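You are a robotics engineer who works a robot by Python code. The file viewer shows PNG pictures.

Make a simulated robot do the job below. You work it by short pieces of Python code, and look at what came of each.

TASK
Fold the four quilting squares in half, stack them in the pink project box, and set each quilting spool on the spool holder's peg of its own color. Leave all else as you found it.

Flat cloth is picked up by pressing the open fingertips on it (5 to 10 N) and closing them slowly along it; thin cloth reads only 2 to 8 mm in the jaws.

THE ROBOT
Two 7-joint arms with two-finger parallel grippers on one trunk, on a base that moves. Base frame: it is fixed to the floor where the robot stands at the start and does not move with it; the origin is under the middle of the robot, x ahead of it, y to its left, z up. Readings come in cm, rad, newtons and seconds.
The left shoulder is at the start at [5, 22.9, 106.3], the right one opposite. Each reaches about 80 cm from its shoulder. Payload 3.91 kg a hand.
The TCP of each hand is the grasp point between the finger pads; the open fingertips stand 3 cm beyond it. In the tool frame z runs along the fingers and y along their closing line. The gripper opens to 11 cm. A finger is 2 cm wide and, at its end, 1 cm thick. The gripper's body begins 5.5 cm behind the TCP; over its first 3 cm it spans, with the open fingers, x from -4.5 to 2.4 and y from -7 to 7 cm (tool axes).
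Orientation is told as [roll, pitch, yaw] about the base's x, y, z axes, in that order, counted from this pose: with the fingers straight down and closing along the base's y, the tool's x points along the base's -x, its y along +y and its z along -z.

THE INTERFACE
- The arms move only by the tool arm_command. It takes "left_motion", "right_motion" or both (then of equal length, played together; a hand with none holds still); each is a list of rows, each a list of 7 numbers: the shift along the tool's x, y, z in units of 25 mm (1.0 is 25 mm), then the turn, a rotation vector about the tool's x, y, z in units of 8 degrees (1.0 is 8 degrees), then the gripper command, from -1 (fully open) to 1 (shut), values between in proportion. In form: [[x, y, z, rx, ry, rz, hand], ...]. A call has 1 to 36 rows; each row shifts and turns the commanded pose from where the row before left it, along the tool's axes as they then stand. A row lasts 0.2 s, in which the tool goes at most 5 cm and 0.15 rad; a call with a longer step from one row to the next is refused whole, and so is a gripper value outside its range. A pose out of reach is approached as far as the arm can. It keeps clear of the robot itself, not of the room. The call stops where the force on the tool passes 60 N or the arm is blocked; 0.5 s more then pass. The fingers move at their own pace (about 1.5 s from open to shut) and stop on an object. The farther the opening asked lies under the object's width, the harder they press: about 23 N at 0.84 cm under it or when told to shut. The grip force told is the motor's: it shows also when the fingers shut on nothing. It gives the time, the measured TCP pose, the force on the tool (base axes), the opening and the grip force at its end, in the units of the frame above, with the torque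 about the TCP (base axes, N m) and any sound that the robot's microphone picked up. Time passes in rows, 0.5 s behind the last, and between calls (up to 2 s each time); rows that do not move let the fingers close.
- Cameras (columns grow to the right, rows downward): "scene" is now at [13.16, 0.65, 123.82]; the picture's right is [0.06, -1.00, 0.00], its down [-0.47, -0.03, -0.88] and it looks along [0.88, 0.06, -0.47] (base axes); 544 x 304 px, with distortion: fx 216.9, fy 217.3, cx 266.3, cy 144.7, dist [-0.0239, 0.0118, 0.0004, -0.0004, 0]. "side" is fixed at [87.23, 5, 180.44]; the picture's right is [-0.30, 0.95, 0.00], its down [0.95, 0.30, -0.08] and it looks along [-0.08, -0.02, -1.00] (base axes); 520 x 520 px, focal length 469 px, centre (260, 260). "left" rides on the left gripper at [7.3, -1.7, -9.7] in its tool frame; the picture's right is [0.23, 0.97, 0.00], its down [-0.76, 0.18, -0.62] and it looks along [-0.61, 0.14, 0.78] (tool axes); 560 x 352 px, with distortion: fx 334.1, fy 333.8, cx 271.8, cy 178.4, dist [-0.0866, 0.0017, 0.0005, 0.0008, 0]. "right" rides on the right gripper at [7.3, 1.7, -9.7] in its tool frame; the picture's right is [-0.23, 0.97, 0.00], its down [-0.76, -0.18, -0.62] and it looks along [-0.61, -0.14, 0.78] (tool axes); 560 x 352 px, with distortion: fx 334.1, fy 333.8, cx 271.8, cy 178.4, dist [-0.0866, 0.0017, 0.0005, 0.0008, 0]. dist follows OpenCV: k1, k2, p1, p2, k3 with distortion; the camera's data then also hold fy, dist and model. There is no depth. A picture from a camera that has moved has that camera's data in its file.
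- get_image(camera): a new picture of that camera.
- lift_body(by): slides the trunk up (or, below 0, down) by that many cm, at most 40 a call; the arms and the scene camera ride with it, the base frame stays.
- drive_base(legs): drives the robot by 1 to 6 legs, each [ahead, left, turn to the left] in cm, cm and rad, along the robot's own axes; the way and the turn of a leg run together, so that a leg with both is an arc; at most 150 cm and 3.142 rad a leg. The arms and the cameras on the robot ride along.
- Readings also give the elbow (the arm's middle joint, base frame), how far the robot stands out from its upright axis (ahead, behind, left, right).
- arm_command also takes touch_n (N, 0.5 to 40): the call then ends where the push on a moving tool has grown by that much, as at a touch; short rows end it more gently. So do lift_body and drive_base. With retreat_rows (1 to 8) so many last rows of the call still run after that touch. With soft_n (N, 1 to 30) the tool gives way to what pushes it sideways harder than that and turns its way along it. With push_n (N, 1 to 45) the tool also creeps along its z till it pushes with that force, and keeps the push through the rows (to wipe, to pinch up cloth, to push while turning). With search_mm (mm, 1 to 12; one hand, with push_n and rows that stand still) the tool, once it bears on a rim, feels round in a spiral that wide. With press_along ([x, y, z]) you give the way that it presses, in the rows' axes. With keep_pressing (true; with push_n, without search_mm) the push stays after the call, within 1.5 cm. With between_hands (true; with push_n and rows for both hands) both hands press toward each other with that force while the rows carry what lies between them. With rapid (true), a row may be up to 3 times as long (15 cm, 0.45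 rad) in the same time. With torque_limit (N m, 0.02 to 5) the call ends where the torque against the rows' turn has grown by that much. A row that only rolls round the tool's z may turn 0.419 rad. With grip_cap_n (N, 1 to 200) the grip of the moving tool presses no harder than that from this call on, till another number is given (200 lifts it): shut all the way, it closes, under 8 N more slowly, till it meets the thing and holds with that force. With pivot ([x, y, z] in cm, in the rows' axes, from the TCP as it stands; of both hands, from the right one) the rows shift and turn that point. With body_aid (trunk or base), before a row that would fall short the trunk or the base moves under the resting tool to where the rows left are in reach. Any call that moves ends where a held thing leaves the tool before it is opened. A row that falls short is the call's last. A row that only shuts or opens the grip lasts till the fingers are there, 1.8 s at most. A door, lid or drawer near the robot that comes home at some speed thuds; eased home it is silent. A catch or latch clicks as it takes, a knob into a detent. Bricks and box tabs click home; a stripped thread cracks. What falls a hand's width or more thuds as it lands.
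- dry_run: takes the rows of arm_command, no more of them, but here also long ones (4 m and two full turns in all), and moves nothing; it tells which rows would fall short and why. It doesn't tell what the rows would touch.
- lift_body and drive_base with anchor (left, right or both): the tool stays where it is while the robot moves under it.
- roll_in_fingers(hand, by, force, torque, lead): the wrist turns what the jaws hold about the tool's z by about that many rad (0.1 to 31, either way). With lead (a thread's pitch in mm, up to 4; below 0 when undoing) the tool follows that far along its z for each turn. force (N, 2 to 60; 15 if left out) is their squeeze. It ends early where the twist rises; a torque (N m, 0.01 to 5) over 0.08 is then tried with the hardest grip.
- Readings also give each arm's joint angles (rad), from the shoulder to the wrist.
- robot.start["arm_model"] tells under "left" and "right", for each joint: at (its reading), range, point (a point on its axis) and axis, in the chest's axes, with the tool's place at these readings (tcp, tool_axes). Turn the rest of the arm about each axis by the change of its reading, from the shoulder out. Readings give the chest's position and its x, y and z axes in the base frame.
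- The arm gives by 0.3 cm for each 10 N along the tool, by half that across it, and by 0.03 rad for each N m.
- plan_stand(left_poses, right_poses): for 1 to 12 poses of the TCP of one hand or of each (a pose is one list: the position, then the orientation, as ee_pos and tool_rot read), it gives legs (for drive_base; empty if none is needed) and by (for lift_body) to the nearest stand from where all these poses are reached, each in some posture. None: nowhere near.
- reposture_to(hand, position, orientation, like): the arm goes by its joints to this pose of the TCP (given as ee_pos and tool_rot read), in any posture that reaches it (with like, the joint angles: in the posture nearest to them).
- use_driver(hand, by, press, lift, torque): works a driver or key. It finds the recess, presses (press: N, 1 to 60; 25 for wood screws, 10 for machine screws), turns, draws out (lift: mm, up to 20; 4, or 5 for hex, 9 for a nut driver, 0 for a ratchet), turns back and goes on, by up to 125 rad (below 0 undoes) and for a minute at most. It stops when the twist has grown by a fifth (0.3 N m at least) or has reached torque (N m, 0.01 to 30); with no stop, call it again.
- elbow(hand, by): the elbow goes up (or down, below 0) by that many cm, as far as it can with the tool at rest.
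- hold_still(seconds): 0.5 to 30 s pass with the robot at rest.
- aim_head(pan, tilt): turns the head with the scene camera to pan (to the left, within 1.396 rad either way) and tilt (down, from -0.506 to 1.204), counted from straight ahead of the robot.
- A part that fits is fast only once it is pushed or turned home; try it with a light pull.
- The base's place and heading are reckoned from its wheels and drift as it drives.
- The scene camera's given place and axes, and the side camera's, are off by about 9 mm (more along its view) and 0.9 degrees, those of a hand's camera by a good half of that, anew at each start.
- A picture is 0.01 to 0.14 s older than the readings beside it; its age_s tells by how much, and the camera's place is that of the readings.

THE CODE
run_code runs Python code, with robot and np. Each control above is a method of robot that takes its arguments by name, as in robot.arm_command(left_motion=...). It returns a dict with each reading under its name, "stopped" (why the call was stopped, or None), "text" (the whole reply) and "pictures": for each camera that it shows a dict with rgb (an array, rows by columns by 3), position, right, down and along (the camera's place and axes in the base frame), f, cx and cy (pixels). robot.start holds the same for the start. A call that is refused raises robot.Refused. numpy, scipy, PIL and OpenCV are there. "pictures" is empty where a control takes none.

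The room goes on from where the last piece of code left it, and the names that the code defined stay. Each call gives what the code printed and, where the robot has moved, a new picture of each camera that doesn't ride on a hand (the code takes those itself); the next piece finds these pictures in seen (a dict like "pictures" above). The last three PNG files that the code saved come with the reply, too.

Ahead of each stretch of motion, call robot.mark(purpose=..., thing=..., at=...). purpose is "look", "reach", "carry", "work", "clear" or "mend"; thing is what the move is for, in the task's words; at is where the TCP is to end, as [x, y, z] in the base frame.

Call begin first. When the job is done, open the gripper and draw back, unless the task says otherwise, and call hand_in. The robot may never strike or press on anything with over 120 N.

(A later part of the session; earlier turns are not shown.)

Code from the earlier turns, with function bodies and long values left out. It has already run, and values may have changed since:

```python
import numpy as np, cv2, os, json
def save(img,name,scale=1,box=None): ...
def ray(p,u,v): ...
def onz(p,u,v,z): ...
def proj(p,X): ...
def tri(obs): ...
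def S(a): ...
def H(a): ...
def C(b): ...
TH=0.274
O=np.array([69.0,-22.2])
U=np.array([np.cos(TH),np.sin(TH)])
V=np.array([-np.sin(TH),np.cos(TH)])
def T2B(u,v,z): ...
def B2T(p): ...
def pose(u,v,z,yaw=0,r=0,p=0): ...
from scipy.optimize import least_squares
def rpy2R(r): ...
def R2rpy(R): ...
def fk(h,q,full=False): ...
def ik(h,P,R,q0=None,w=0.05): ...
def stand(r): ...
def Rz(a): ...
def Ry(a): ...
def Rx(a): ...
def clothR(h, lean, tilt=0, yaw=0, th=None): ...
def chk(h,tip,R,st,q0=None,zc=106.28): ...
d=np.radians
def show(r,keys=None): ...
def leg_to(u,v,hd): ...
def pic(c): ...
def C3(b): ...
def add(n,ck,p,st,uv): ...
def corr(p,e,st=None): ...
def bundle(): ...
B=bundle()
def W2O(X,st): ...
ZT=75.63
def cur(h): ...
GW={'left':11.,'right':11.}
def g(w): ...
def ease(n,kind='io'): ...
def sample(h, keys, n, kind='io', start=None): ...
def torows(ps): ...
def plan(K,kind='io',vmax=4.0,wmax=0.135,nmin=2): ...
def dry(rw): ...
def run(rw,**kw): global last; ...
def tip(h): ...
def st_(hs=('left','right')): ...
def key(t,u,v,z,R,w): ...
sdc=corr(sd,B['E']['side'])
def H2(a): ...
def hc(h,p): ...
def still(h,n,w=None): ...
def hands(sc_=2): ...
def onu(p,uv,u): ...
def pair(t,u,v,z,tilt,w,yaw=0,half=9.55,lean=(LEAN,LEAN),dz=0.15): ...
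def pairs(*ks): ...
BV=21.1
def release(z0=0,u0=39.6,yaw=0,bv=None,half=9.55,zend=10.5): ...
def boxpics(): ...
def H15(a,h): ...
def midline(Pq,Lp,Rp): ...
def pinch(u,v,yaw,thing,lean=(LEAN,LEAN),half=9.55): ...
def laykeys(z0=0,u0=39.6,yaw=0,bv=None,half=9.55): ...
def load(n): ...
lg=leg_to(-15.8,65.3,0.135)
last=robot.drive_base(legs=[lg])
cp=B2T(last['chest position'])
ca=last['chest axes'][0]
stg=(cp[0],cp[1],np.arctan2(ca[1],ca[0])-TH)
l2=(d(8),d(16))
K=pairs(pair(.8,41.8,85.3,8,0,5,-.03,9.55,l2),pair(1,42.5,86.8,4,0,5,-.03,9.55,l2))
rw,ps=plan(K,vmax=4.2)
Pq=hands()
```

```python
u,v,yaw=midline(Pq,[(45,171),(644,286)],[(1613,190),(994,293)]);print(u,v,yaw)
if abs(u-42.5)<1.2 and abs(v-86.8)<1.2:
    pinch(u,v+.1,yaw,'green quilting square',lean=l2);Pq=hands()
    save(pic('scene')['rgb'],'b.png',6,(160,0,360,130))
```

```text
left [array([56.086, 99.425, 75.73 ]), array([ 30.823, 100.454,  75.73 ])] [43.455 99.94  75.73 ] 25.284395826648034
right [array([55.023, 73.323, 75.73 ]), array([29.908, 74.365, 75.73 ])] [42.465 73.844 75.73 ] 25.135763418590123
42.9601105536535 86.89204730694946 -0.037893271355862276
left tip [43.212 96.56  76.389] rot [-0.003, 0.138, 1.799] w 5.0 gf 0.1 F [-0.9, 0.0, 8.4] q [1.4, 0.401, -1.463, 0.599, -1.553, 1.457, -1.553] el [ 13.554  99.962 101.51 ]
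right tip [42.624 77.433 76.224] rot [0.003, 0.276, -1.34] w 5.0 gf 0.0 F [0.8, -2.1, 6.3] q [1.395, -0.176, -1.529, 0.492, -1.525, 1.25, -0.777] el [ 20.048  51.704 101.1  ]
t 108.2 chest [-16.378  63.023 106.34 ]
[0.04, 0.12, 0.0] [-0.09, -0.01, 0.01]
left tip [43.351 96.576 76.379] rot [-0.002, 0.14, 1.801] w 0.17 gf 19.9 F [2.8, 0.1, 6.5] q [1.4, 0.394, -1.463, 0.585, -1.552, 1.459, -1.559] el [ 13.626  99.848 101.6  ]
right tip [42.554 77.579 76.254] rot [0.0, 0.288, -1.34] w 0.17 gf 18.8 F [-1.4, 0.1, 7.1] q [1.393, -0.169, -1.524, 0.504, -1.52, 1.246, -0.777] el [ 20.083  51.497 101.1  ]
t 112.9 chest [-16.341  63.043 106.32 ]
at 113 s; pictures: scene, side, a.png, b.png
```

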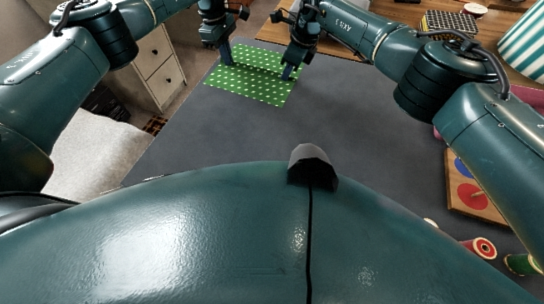

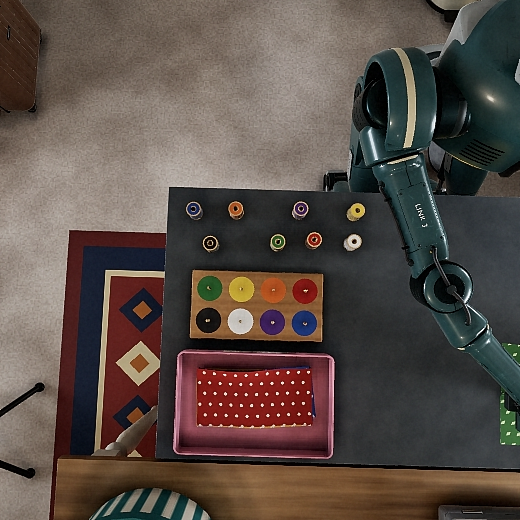

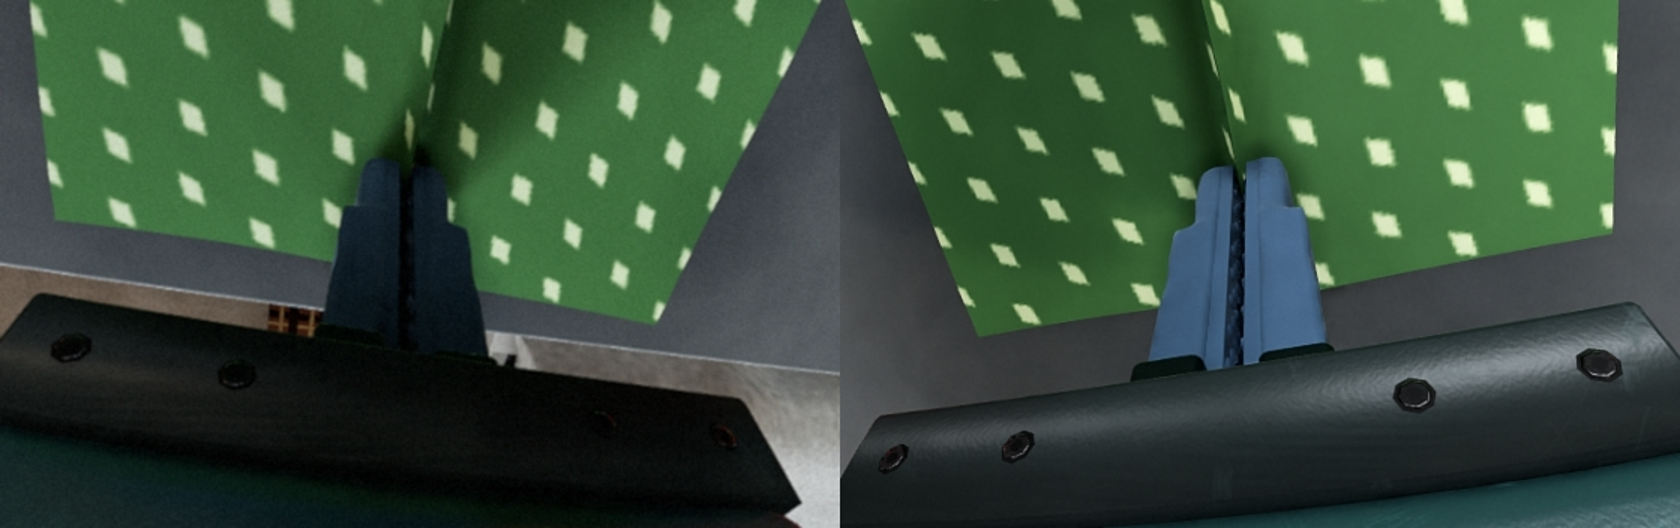

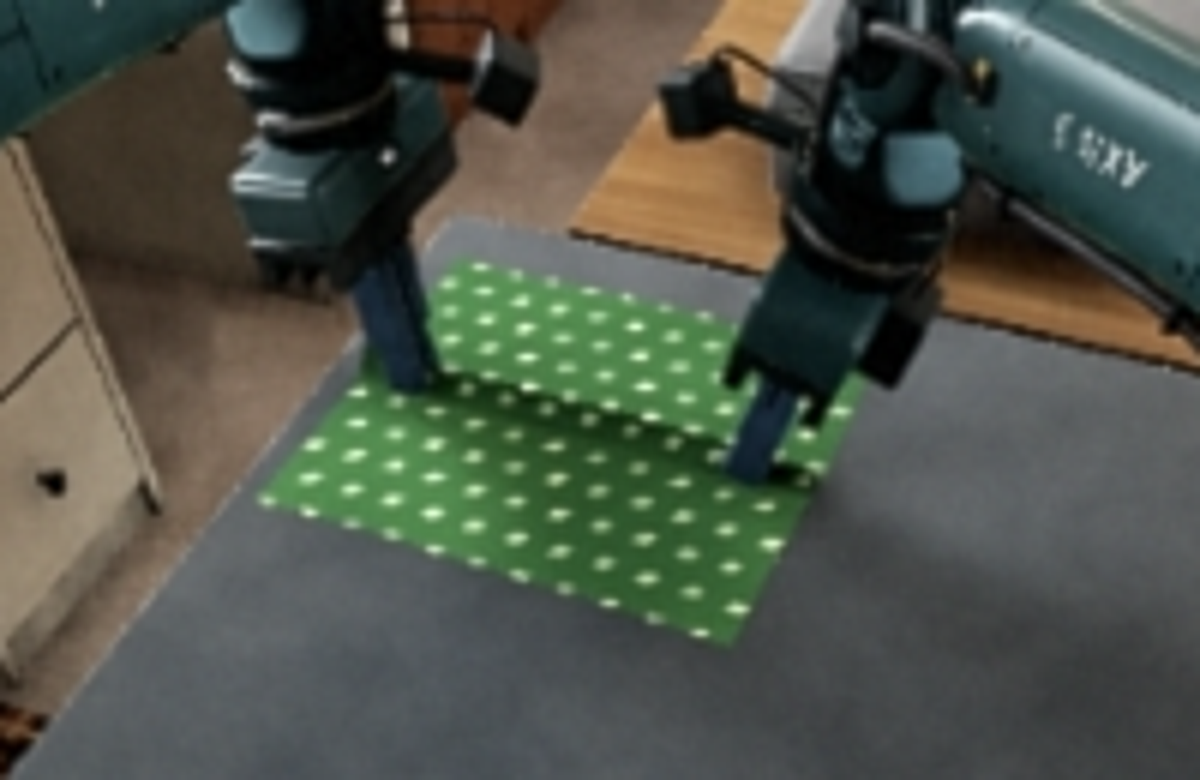

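```python
K=pairs(pair(.45,u,v,12.5,0,0,yaw,9.53,l2),pair(.68,u+.5,v-4.5,19.5,d(6),0,yaw+.03,9.55,l2),pair(1,46,69,21.5,d(18),0,.118,9.55,l2))
rw,ps=plan(K,vmax=3.6);print(len(rw['left']));r=dry(rw)
if 'every row' in r['text']:
    robot.mark(purpose='work',thing='green quilting square',at=list(map(float,K['left'][-1][1])))
    run(rw);st_()
    if not last['stopped'] and min(last['left_width'],last['right_width'])>0.1:
        robot.mark(purpose='carry',thing='green quilting square',at=list(map(float,T2B(39.5,BV+9.5,ZT+5.7))))
        lg=leg_to(-17.5,35,0);print(lg)
        last=robot.drive_base(legs=[lg]);print(last['stopped'],B2T(last['robot x, y, heading'][:2]),last['robot x, y, heading'][2]-TH)
        K=pairs(pair(.7,49.5,21.8,20.6,d(26),0,0,9.58,l2),pair(1,50.4,BV,16,d(28),0,0,9.6,l2))
        rw,ps=plan(K,vmax=3.0);print(len(rw['left']));r=dry(rw)
        if 'every row' in r['text'] and not last['stopped']:
            run(rw);st_();Pq=boxpics()
```

```text
16
every row is in reach
left tip [44.901 78.413 96.881] rot [-0.313, 0.134, 1.92] w 0.17 gf 19.9 F [0.6, -2.1, 0.7] q [1.707, 0.335, -1.421, 1.147, -1.658, 1.485, -0.778] el [ 14.385  98.19  110.7  ]
right tip [47.211 59.583 96.809] rot [0.323, 0.258, -1.089] w 0.17 gf 18.9 F [-0.7, 2.0, -0.1] q [1.695, 0.468, -1.422, 1.201, -1.541, 1.389, -0.874] el [ 20.984  32.12  110.1  ]
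t 116.5 chest [-16.261  63.031 106.31 ]
[-2.99838101873421, -27.93824403050671, -0.12]
None [-17.737  34.61    0.   ] -0.007000000000000006
10
every row is in reach
left tip [50.425 30.591 91.727] rot [-0.492, 0.128, 1.773] w 0.17 gf 19.6 F [0.3, -2.1, 0.8] q [1.634, -0.047, -1.511, 0.757, -1.824, 1.215, -0.763] el [ 18.208  54.101 108.41 ]
right tip [50.436 11.56  91.638] rot [0.508, 0.247, -1.164] w 0.17 gf 18.6 F [-0.5, 2.5, 0.3] q [1.552, 0.658, -1.393, 1.119, -1.6, 1.155, -1.199] el [ 12.828  -5.693 106.19 ]
t 122.2 chest [-17.731  34.816 106.32 ]
at 122 s; pictures: scene, side, a.png, b.png, c.png
```

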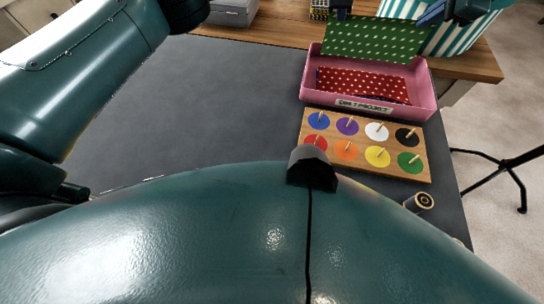

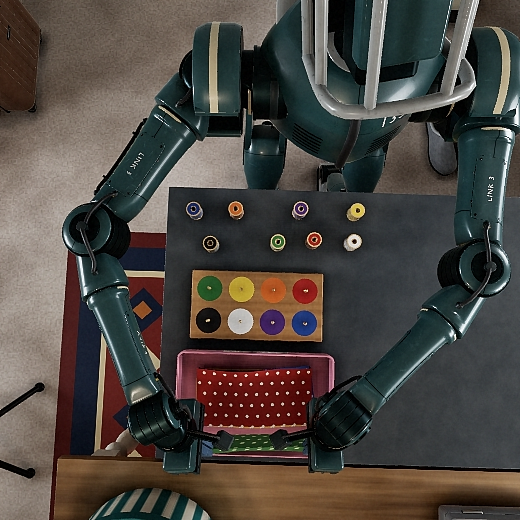

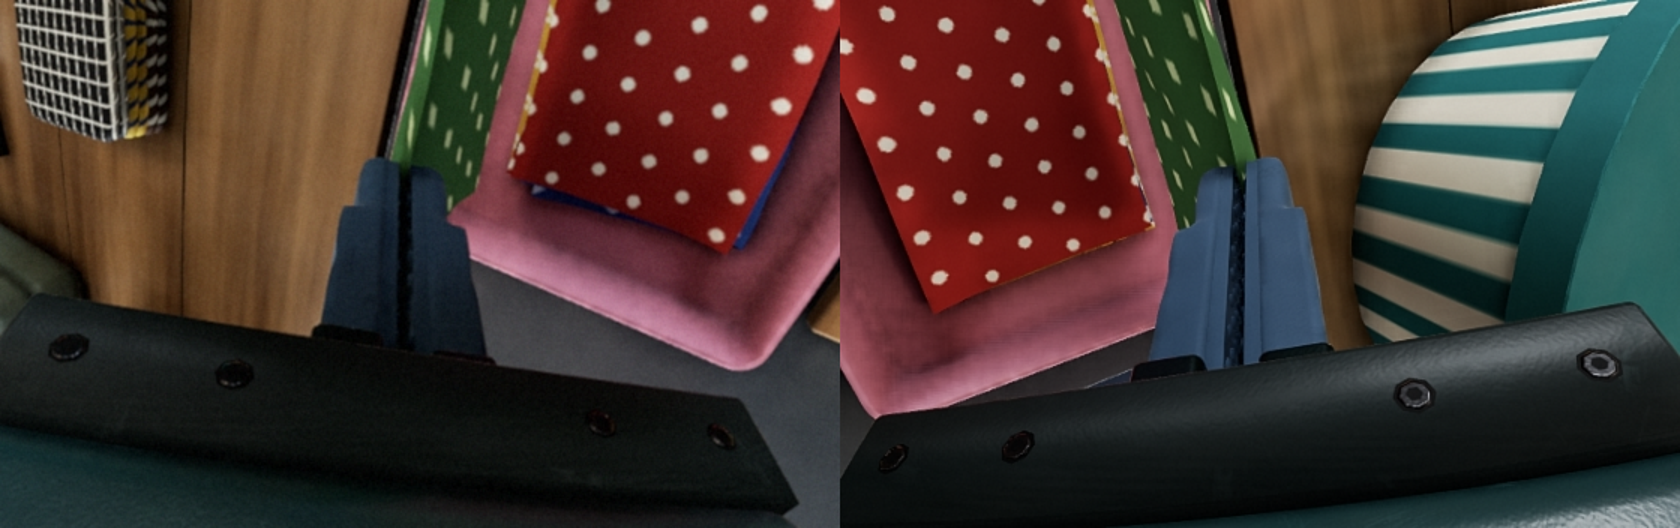

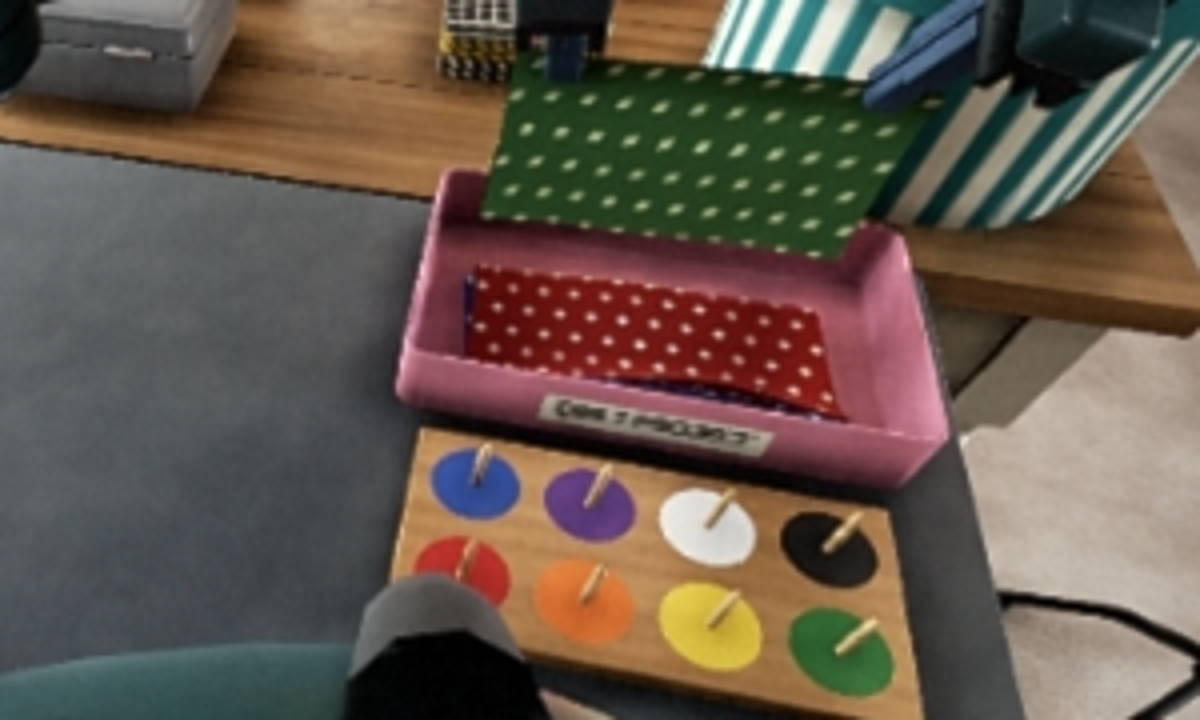

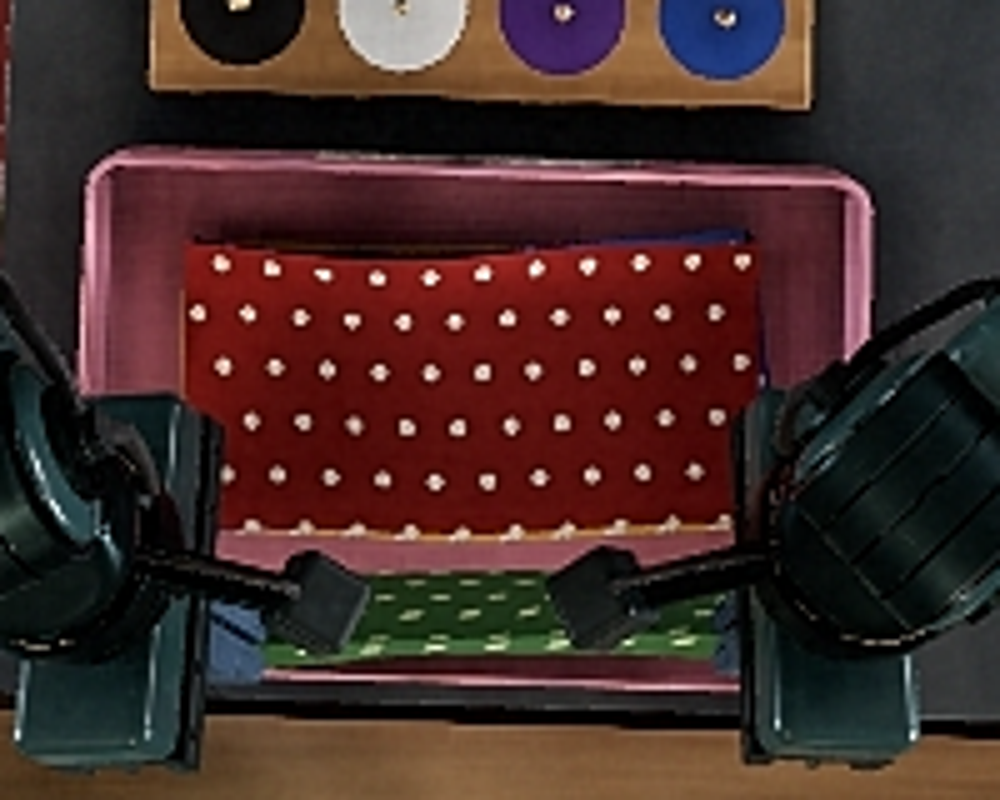

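```python
z0,u0,bv,hf=1.5,39.0,20.65,9.53
K=pairs(pair(.17,u0+10.2,bv,z0+11.8,d(27),0,0,hf,l2),pair(.55,u0+5.7,bv,z0+7.3,d(22),0,0,hf,l2),pair(1,u0,bv,z0+1.5,d(15),0,0,hf,l2))
rw,ps=plan(K,vmax=1.6);print(len(rw['left']));r=dry(rw)
if 'every row' in r['text']:
    run(rw);st_();Pq=boxpics()
```

```text
15
every row is in reach
left tip [39.036 30.149 78.783] rot [-0.267, 0.136, 1.811] w 0.17 gf 19.7 F [1.0, -2.9, 0.5] q [1.45, 0.115, -1.604, 1.213, -1.848, 1.243, -0.438] el [ 18.157  59.091 102.52 ]
right tip [38.913 11.165 78.589] rot [0.276, 0.271, -1.218] w 0.17 gf 18.6 F [-0.7, 3.0, -0.1] q [1.342, 0.874, -1.466, 1.503, -1.623, 1.117, -1.014] el [  7.89  -10.735 101.7  ]
t 125.6 chest [-17.728  34.826 106.31 ]
at 126 s; pictures: scene, side, a.png, b.png, c.png
```

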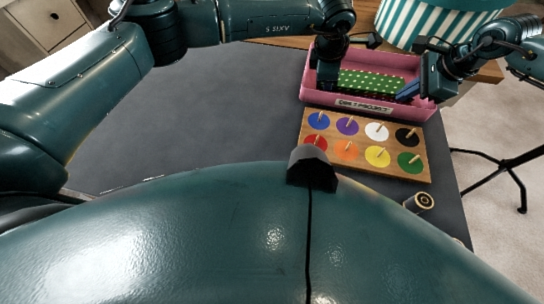

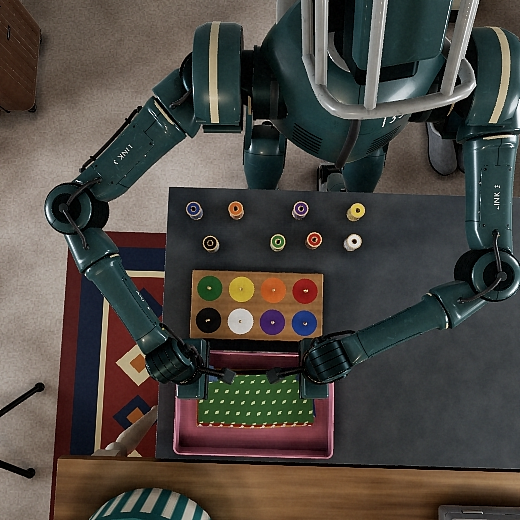

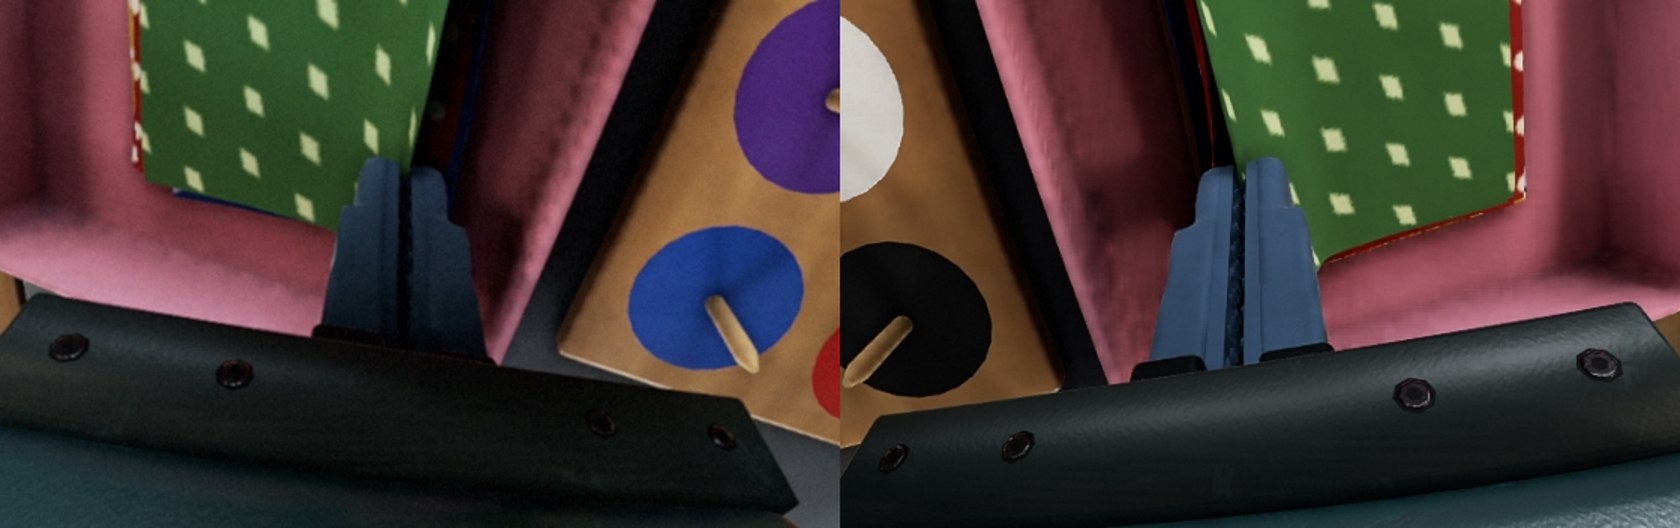

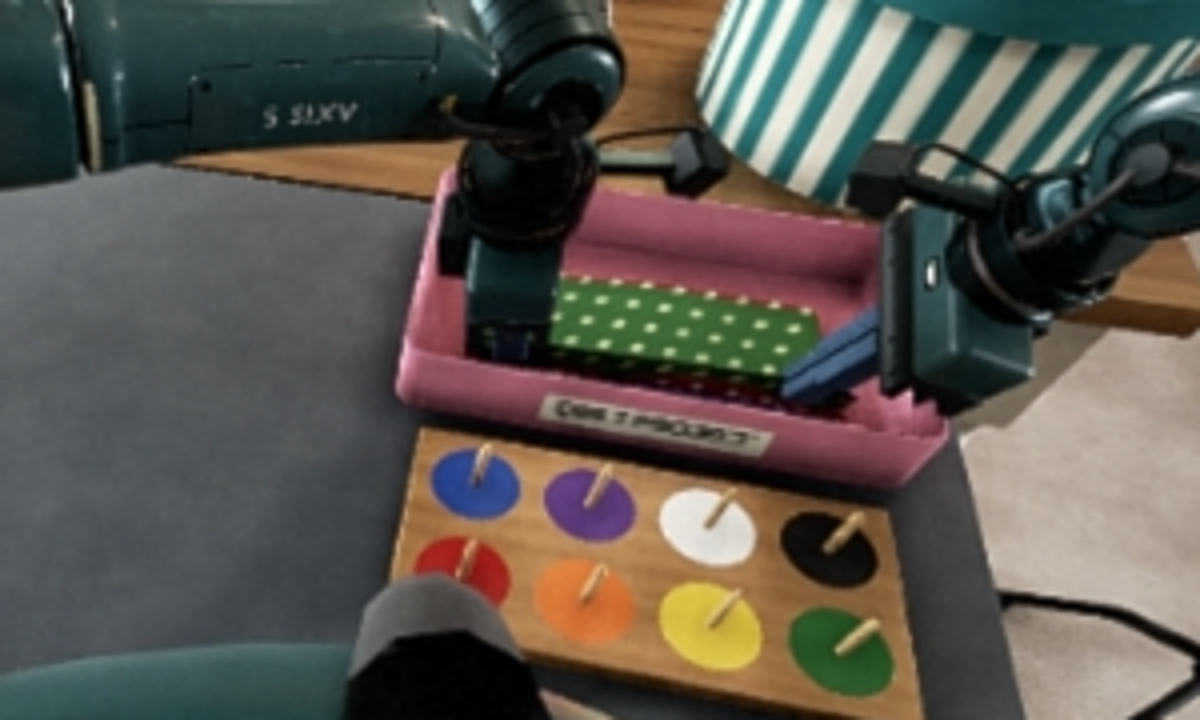

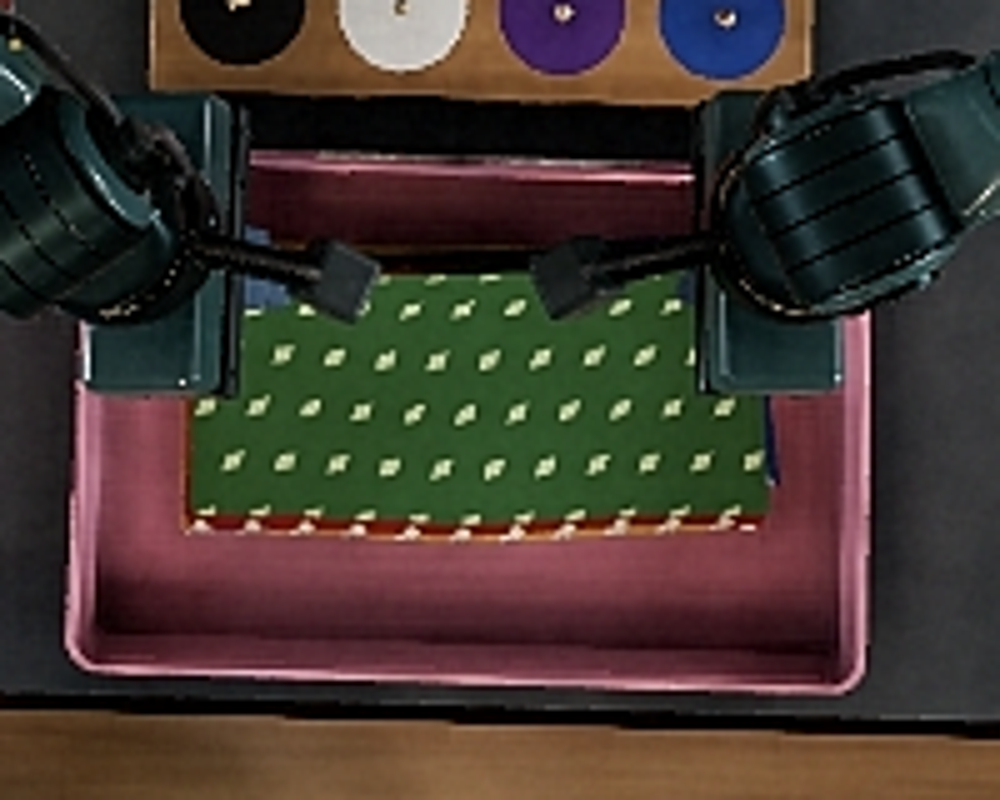

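```python
K=pairs(pair(.4,u0+.3,bv,z0+4.5,d(9),2.8,0,hf,l2),pair(1,u0+1.0,bv,11.5,d(2),5,0,hf+.3,(d(10),d(14))))
w0=dict(GW)
for h in GW: GW[h]=2.4
rw,ps=plan(K,vmax=2.2);GW.update(w0)
rw={h:still(h,3,2.4)+rw[h] for h in rw}
robot.mark(purpose='clear',thing='green quilting square',at=list(map(float,K['left'][-1][1])))
run(rw);st_();Pq=boxpics()
```

```text
left tip [39.953 30.619 87.342] rot [-0.037, 0.164, 1.841] w 5.0 gf 0.0 F [0.4, 0.1, 0.3] q [1.571, 0.01, -1.456, 0.881, -1.567, 1.51, -0.696] el [ 18.413  55.903 106.5  ]
right tip [40.063 10.753 87.09 ] rot [0.031, 0.244, -1.291] w 5.08 gf 0.1 F [0.3, 0.1, -0.3] q [1.552, 0.702, -1.463, 1.196, -1.419, 1.513, -1.084] el [ 12.02   -6.682 106.   ]
t 129.2 chest [-17.728  34.826 106.28 ]
at 129 s; pictures: scene, side, a.png, b.png, c.png
```

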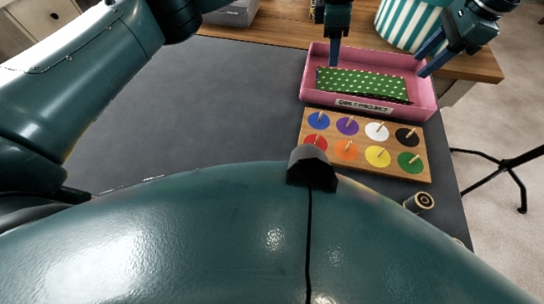

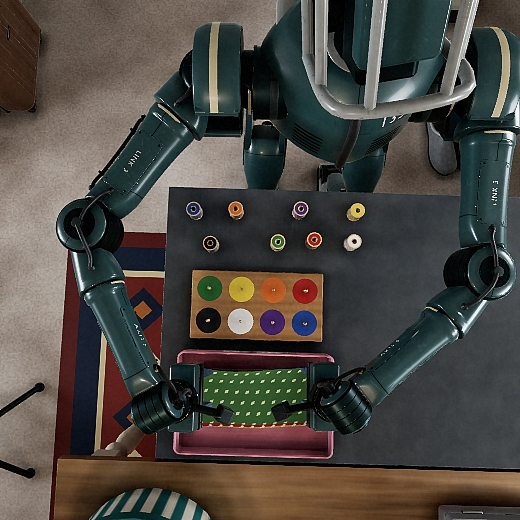

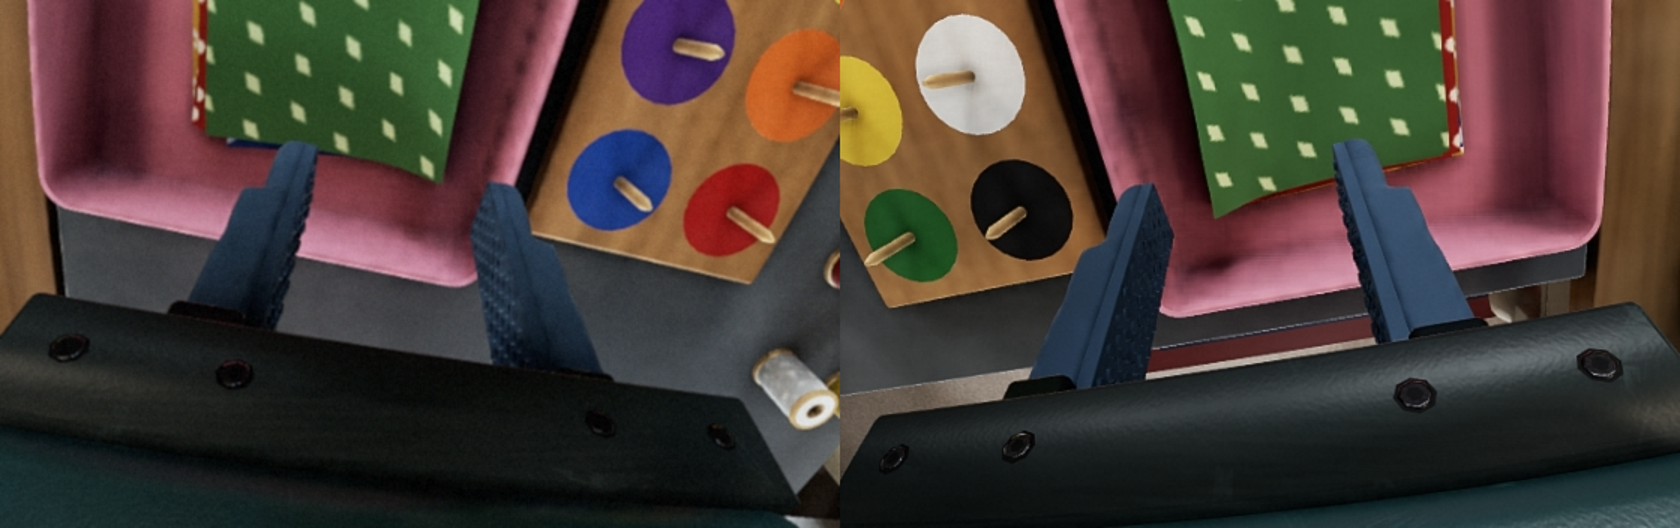

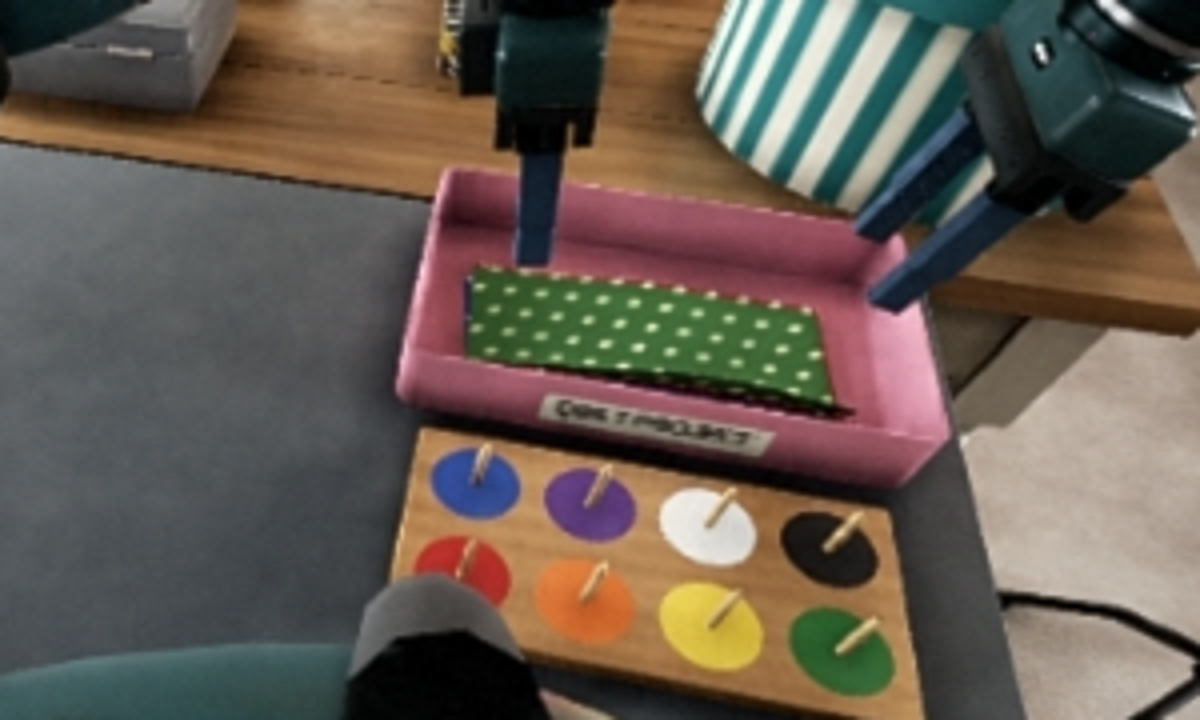

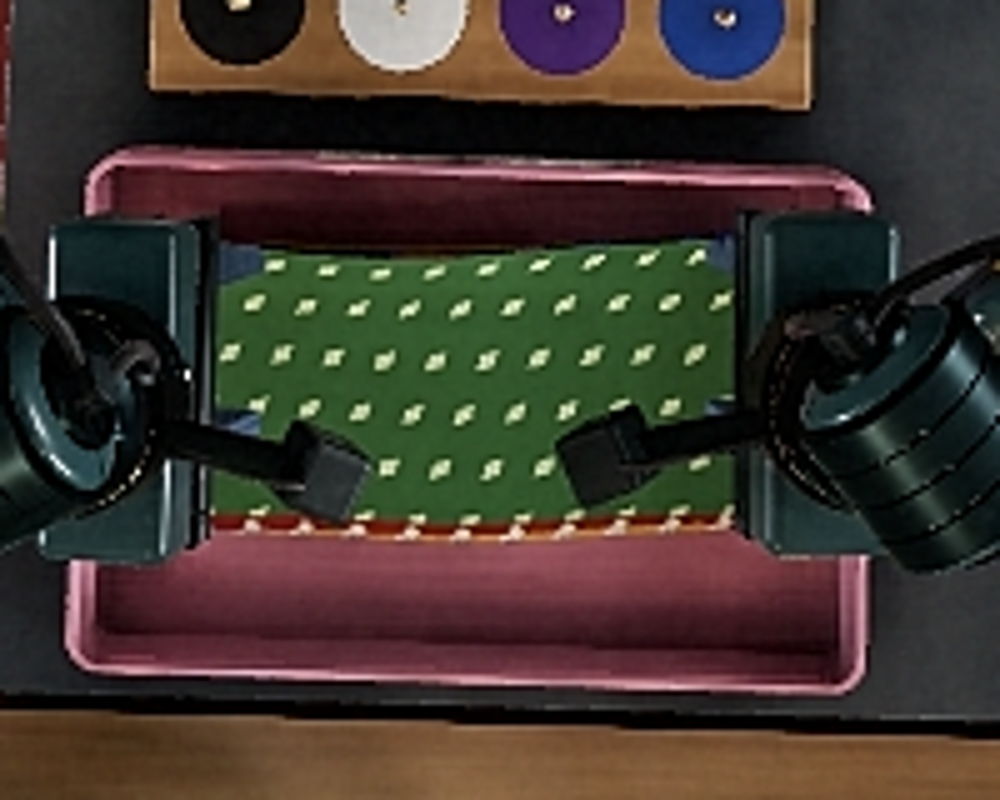

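```python
from scipy.ndimage import map_coordinates,gaussian_filter
fs=sorted(os.listdir('pics'))
print([(f[:3],B2T(json.load(open('pics/'+f))['position']).round(0)) for f in fs if f.endswith('right.json')][-9:])
def samp(p,X,sig=0.6):
    uv=proj(p,X);im=gaussian_filter(p['rgb'].astype(float),(sig,sig,0))
    ok=(uv[:,0]>1)&(uv[:,0]<im.shape[1]-2)&(uv[:,1]>1)&(uv[:,1]<im.shape[0]-2)
    return np.stack([map_coordinates(im[...,c],[uv[:,1],uv[:,0]],order=1,mode='nearest') for c in range(3)],1),ok
def TB(u,v,z): 
    u=np.asarray(u,float);v=np.asarray(v,float)
    return np.stack([O[0]+u*U[0]+v*V[0],O[1]+u*U[1]+v*V[1],np.broadcast_to(z,u.shape)],-1)
def ortho(p,u0,u1,v0,v1,z,res=0.04):
    uu,vv=np.meshgrid(np.arange(u1,u0,-res),np.arange(v1,v0,-res),indexing='ij')
    c,ok=samp(p,TB(uu,vv,z).reshape(-1,3),0.3);c[~ok]=0
    return c.reshape(*uu.shape,3).astype(np.uint8)
PEG=dict(green=(0,0),yellow=(0,1),orange=(0,2),red=(0,3),black=(1,0),white=(1,1),purple=(1,2),blue=(1,3))
ims=[ortho(hc('right',load(n+'_right')),15,35,4,37,76.94,.06) for n in('028','063','069','109')]+[ortho(hc('right',Pq['right']),15,35,4,37,76.94,.06),ortho(hc('left',Pq['left']),15,35,4,37,76.94,.06)]
save(np.vstack([np.hstack(ims[:3]),np.hstack(ims[3:])]),'a.png')
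save(load('048_right')['rgb'],'b.png',10,(160,135,240,215))
save(Pq['left']['rgb'],'c.png',10,(480,215,560,295))
```

```text
[('124', array([16., 82., 90.])), ('134', array([ 46.,  16., 104.])), ('141', array([38., 16., 92.])), ('147', array([ 42.,  16., 100.])), ('166', array([44., 81., 94.])), ('172', array([45., 81., 91.])), ('181', array([ 45.,  15., 105.])), ('188', array([37., 15., 93.])), ('194', array([ 41.,  15., 101.]))]
at 129 s; pictures: a.png, b.png, c.png
```

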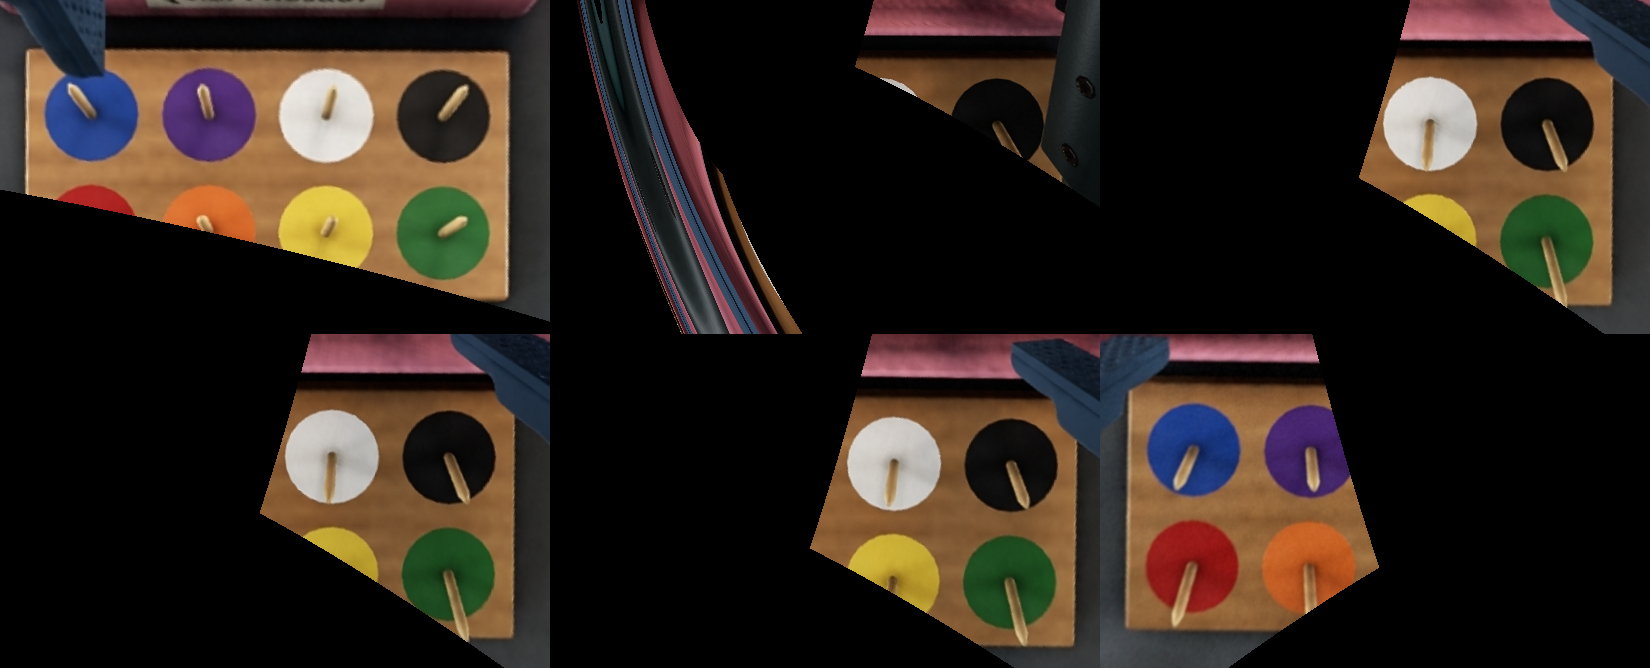

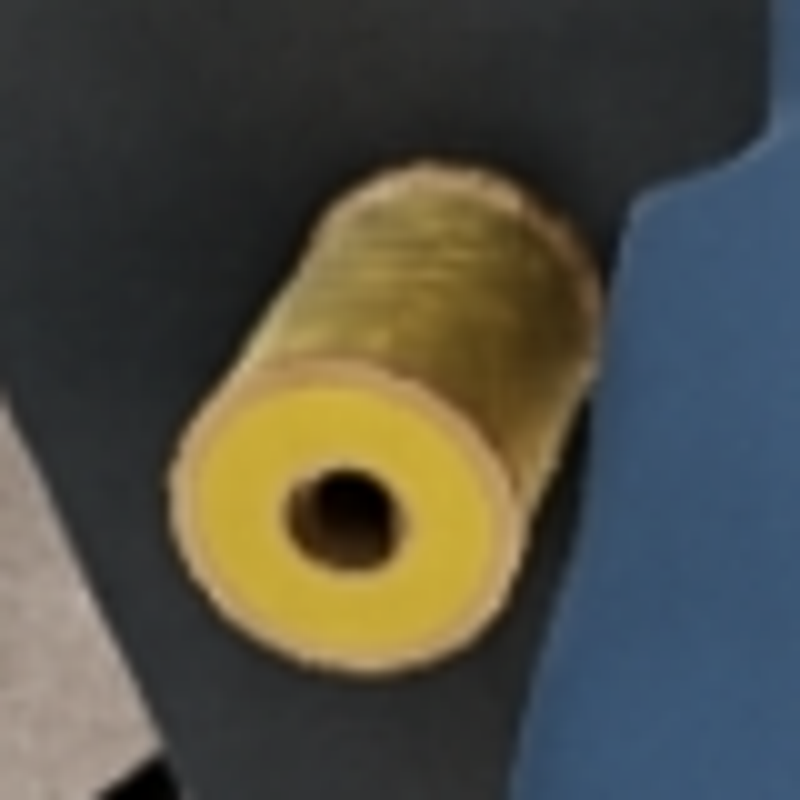

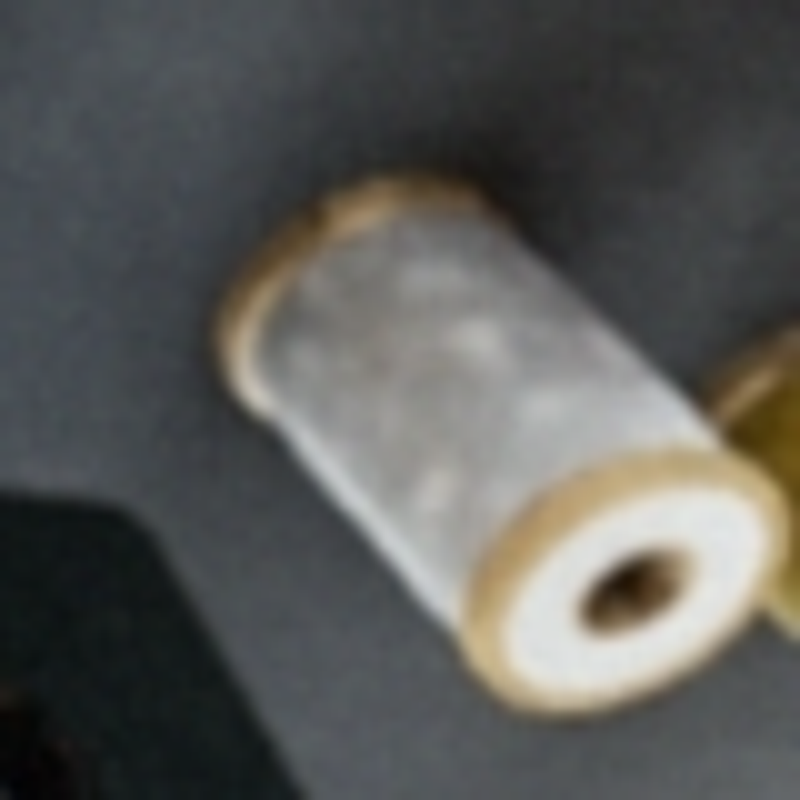

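```python
def edges(p,c,z,r0,r1,n=72,thr=60):
    a=np.arange(n)*2*np.pi/n;r=np.arange(r0,r1,0.02)
    X=TB(c[0]+np.cos(a)[:,None]*r,c[1]+np.sin(a)[:,None]*r,z)
    col,ok=samp(p,X.reshape(-1,3));col=col.reshape(n,len(r),3);ok=ok.reshape(n,len(r)).all(1)
    gr=np.linalg.norm(np.gradient(gaussian_filter(col,(0,1.5,0)),axis=1),axis=2)/0.02
    out=[]
    for i in range(n):
        j=gr[i].argmax()
        if ok[i] and gr[i,j]>thr and 1<j<len(r)-2:
            w=np.clip(gr[i]-0.5*gr[i,j],0,None)*(np.abs(np.arange(len(r))-j)<10);rr=(w*r).sum()/w.sum()
            out.append((c[0]+np.cos(a[i])*rr,c[1]+np.sin(a[i])*rr))
    return np.array(out).reshape(-1,2)
def circ(pts,c,r,fixr=False,tol=.05):
    f=lambda x:np.linalg.norm(pts-x[:2],axis=1)-(r if fixr else x[2])
    x=np.r_[c,r]
    for sc_ in(.2,.08,.03): x=least_squares(f,x,loss='cauchy',f_scale=sc_).x
    return x,np.abs(f(x))<tol
ZD=76.94
def discs(p,c0=(27.9,10.5),z=ZD,minn=25,names=None):
    out={}
    for n,(i,j) in PEG.items():
        if names and n not in names: continue
        c=np.array([c0[0]+(i-1)*7.02,c0[1]+j*7.02])
        e=edges(p,c,z,1.7,3.7)
        if len(e)<minn: continue
        x,inl=circ(e,c,2.78,True)
        e=edges(p,x[:2],z,2.45,3.1)
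        if len(e)<minn: continue
        x,inl=circ(e,x[:2],2.78)
        if inl.sum()>=minn and abs(x[2]-2.78)<.15: out[n]=(x,proj(p,TB(e[inl,0],e[inl,1],z)))
    return out
CAL=[]
for n,c0 in(('028',(28,10.5)),('063',(27.5,10.2)),('069',(27.5,10.2)),('103',(27.5,10.2)),('109',(27.5,10)),('141',(27.5,10)),('147',(27.5,10)),('188',(27,9.7)),('194',(27,9.7))):
    p=load(n+'_right');D=discs(hc('right',p),c0);CAL.append((n,p,D))
    print(n,{k:(v[0].round(2),len(v[1])) for k,v in D.items()})
```

```text
028 {'green': (array([21.03, 10.44,  2.79]), 72), 'yellow': (array([21.05, 17.48,  2.82]), 49), 'orange': (array([21.09, 24.52,  2.81]), 36), 'black': (array([28.05, 10.42,  2.78]), 72), 'white': (array([28.09, 17.45,  2.81]), 72), 'purple': (array([28.13, 24.48,  2.79]), 72), 'blue': (array([28.16, 31.54,  2.79]), 64)}
063 {'black': (array([27.51, 10.2 ,  2.79]), 43)}
069 {'green': (array([20.54, 10.23,  2.79]), 56), 'black': (array([27.56, 10.2 ,  2.79]), 70), 'white': (array([27.6 , 17.22,  2.81]), 72)}
103 {'black': (array([27.58, 10.1 ,  2.8 ]), 45)}
109 {'green': (array([20.6 , 10.13,  2.78]), 59), 'black': (array([27.63, 10.09,  2.79]), 70), 'white': (array([27.67, 17.11,  2.8 ]), 72)}
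141 {'black': (array([27.56, 10.04,  2.79]), 46)}
147 {'green': (array([20.55, 10.09,  2.79]), 57), 'black': (array([27.58, 10.03,  2.79]), 70), 'white': (array([27.63, 17.06,  2.81]), 72)}
188 {'black': (array([27.14,  9.38,  2.78]), 49)}
194 {'green': (array([20.13,  9.45,  2.79]), 70), 'yellow': (array([20.22, 16.48,  2.8 ]), 41), 'black': (array([27.15,  9.36,  2.78]), 70), 'white': (array([27.24, 16.38,  2.8 ]), 72)}
at 129 s; pictures: none, as the robot has not moved
```

```python
SPX=dict(blue=(130,116),orange=(256,116),purple=(452,116),yellow=(624,121),black=(180,219),green=(383,215),red=(492,209),white=(613,214))
HS=4.5
SPW={n:B2T(onz(sdc,*S(a),ZT+HS))[:2] for n,a in SPX.items()}
DW={n:B2T(B['P']['d_'+n])[:2] for n in PEG}
print(SPW)
robot.mark(purpose='reach',thing='black quilting spool',at=list(map(float,T2B(10.5,10,ZT+4))))
lg=leg_to(-29.3,36,0);print(lg)
last=robot.drive_base(legs=[lg]);print(last['stopped'],B2T(last['robot x, y, heading'][:2]),last['robot x, y, heading'][2]-TH);st_()
p=pic('right');D=discs(hc('right',p),(27.15,9.4));print({k:(v[0].round(2),len(v[1])) for k,v in D.items()})
save(p['rgb'],'a.png',2)
```

```text
{'blue': array([4.388, 6.853]), 'orange': array([ 4.152, 15.996]), 'purple': array([ 3.785, 30.24 ]), 'yellow': array([ 3.831, 42.766]), 'black': array([11.829, 10.737]), 'green': array([11.168, 25.374]), 'red': array([10.531, 33.245]), 'white': array([10.674, 42.004])}
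[-11.562849492799925, 1.3684469581046306, 0.007000000000000006]
None [-29.003  36.177   0.   ] -0.008000000000000007
left tip [28.867 32.229 87.326] rot [-0.035, 0.171, 1.845] w 5.0 gf 0.0 F [0.2, 0.0, 0.4] q [1.567, 0.014, -1.452, 0.881, -1.564, 1.506, -0.7] el [  7.228  57.499 106.4  ]
right tip [29.126 12.354 87.091] rot [0.031, 0.245, -1.288] w 5.08 gf 0.2 F [0.2, 0.1, 0.0] q [1.552, 0.698, -1.461, 1.19, -1.419, 1.513, -1.086] el [  1.125  -5.198 106.01 ]
t 130.6 chest [-28.845  36.185 106.3  ]
{'green': (array([20.19,  9.35,  2.79]), 41), 'yellow': (array([20.29, 16.39,  2.8 ]), 72), 'black': (array([27.22,  9.26,  2.79]), 72), 'white': (array([27.32, 16.28,  2.8 ]), 54)}
at 131 s; pictures: scene, side, a.png
```

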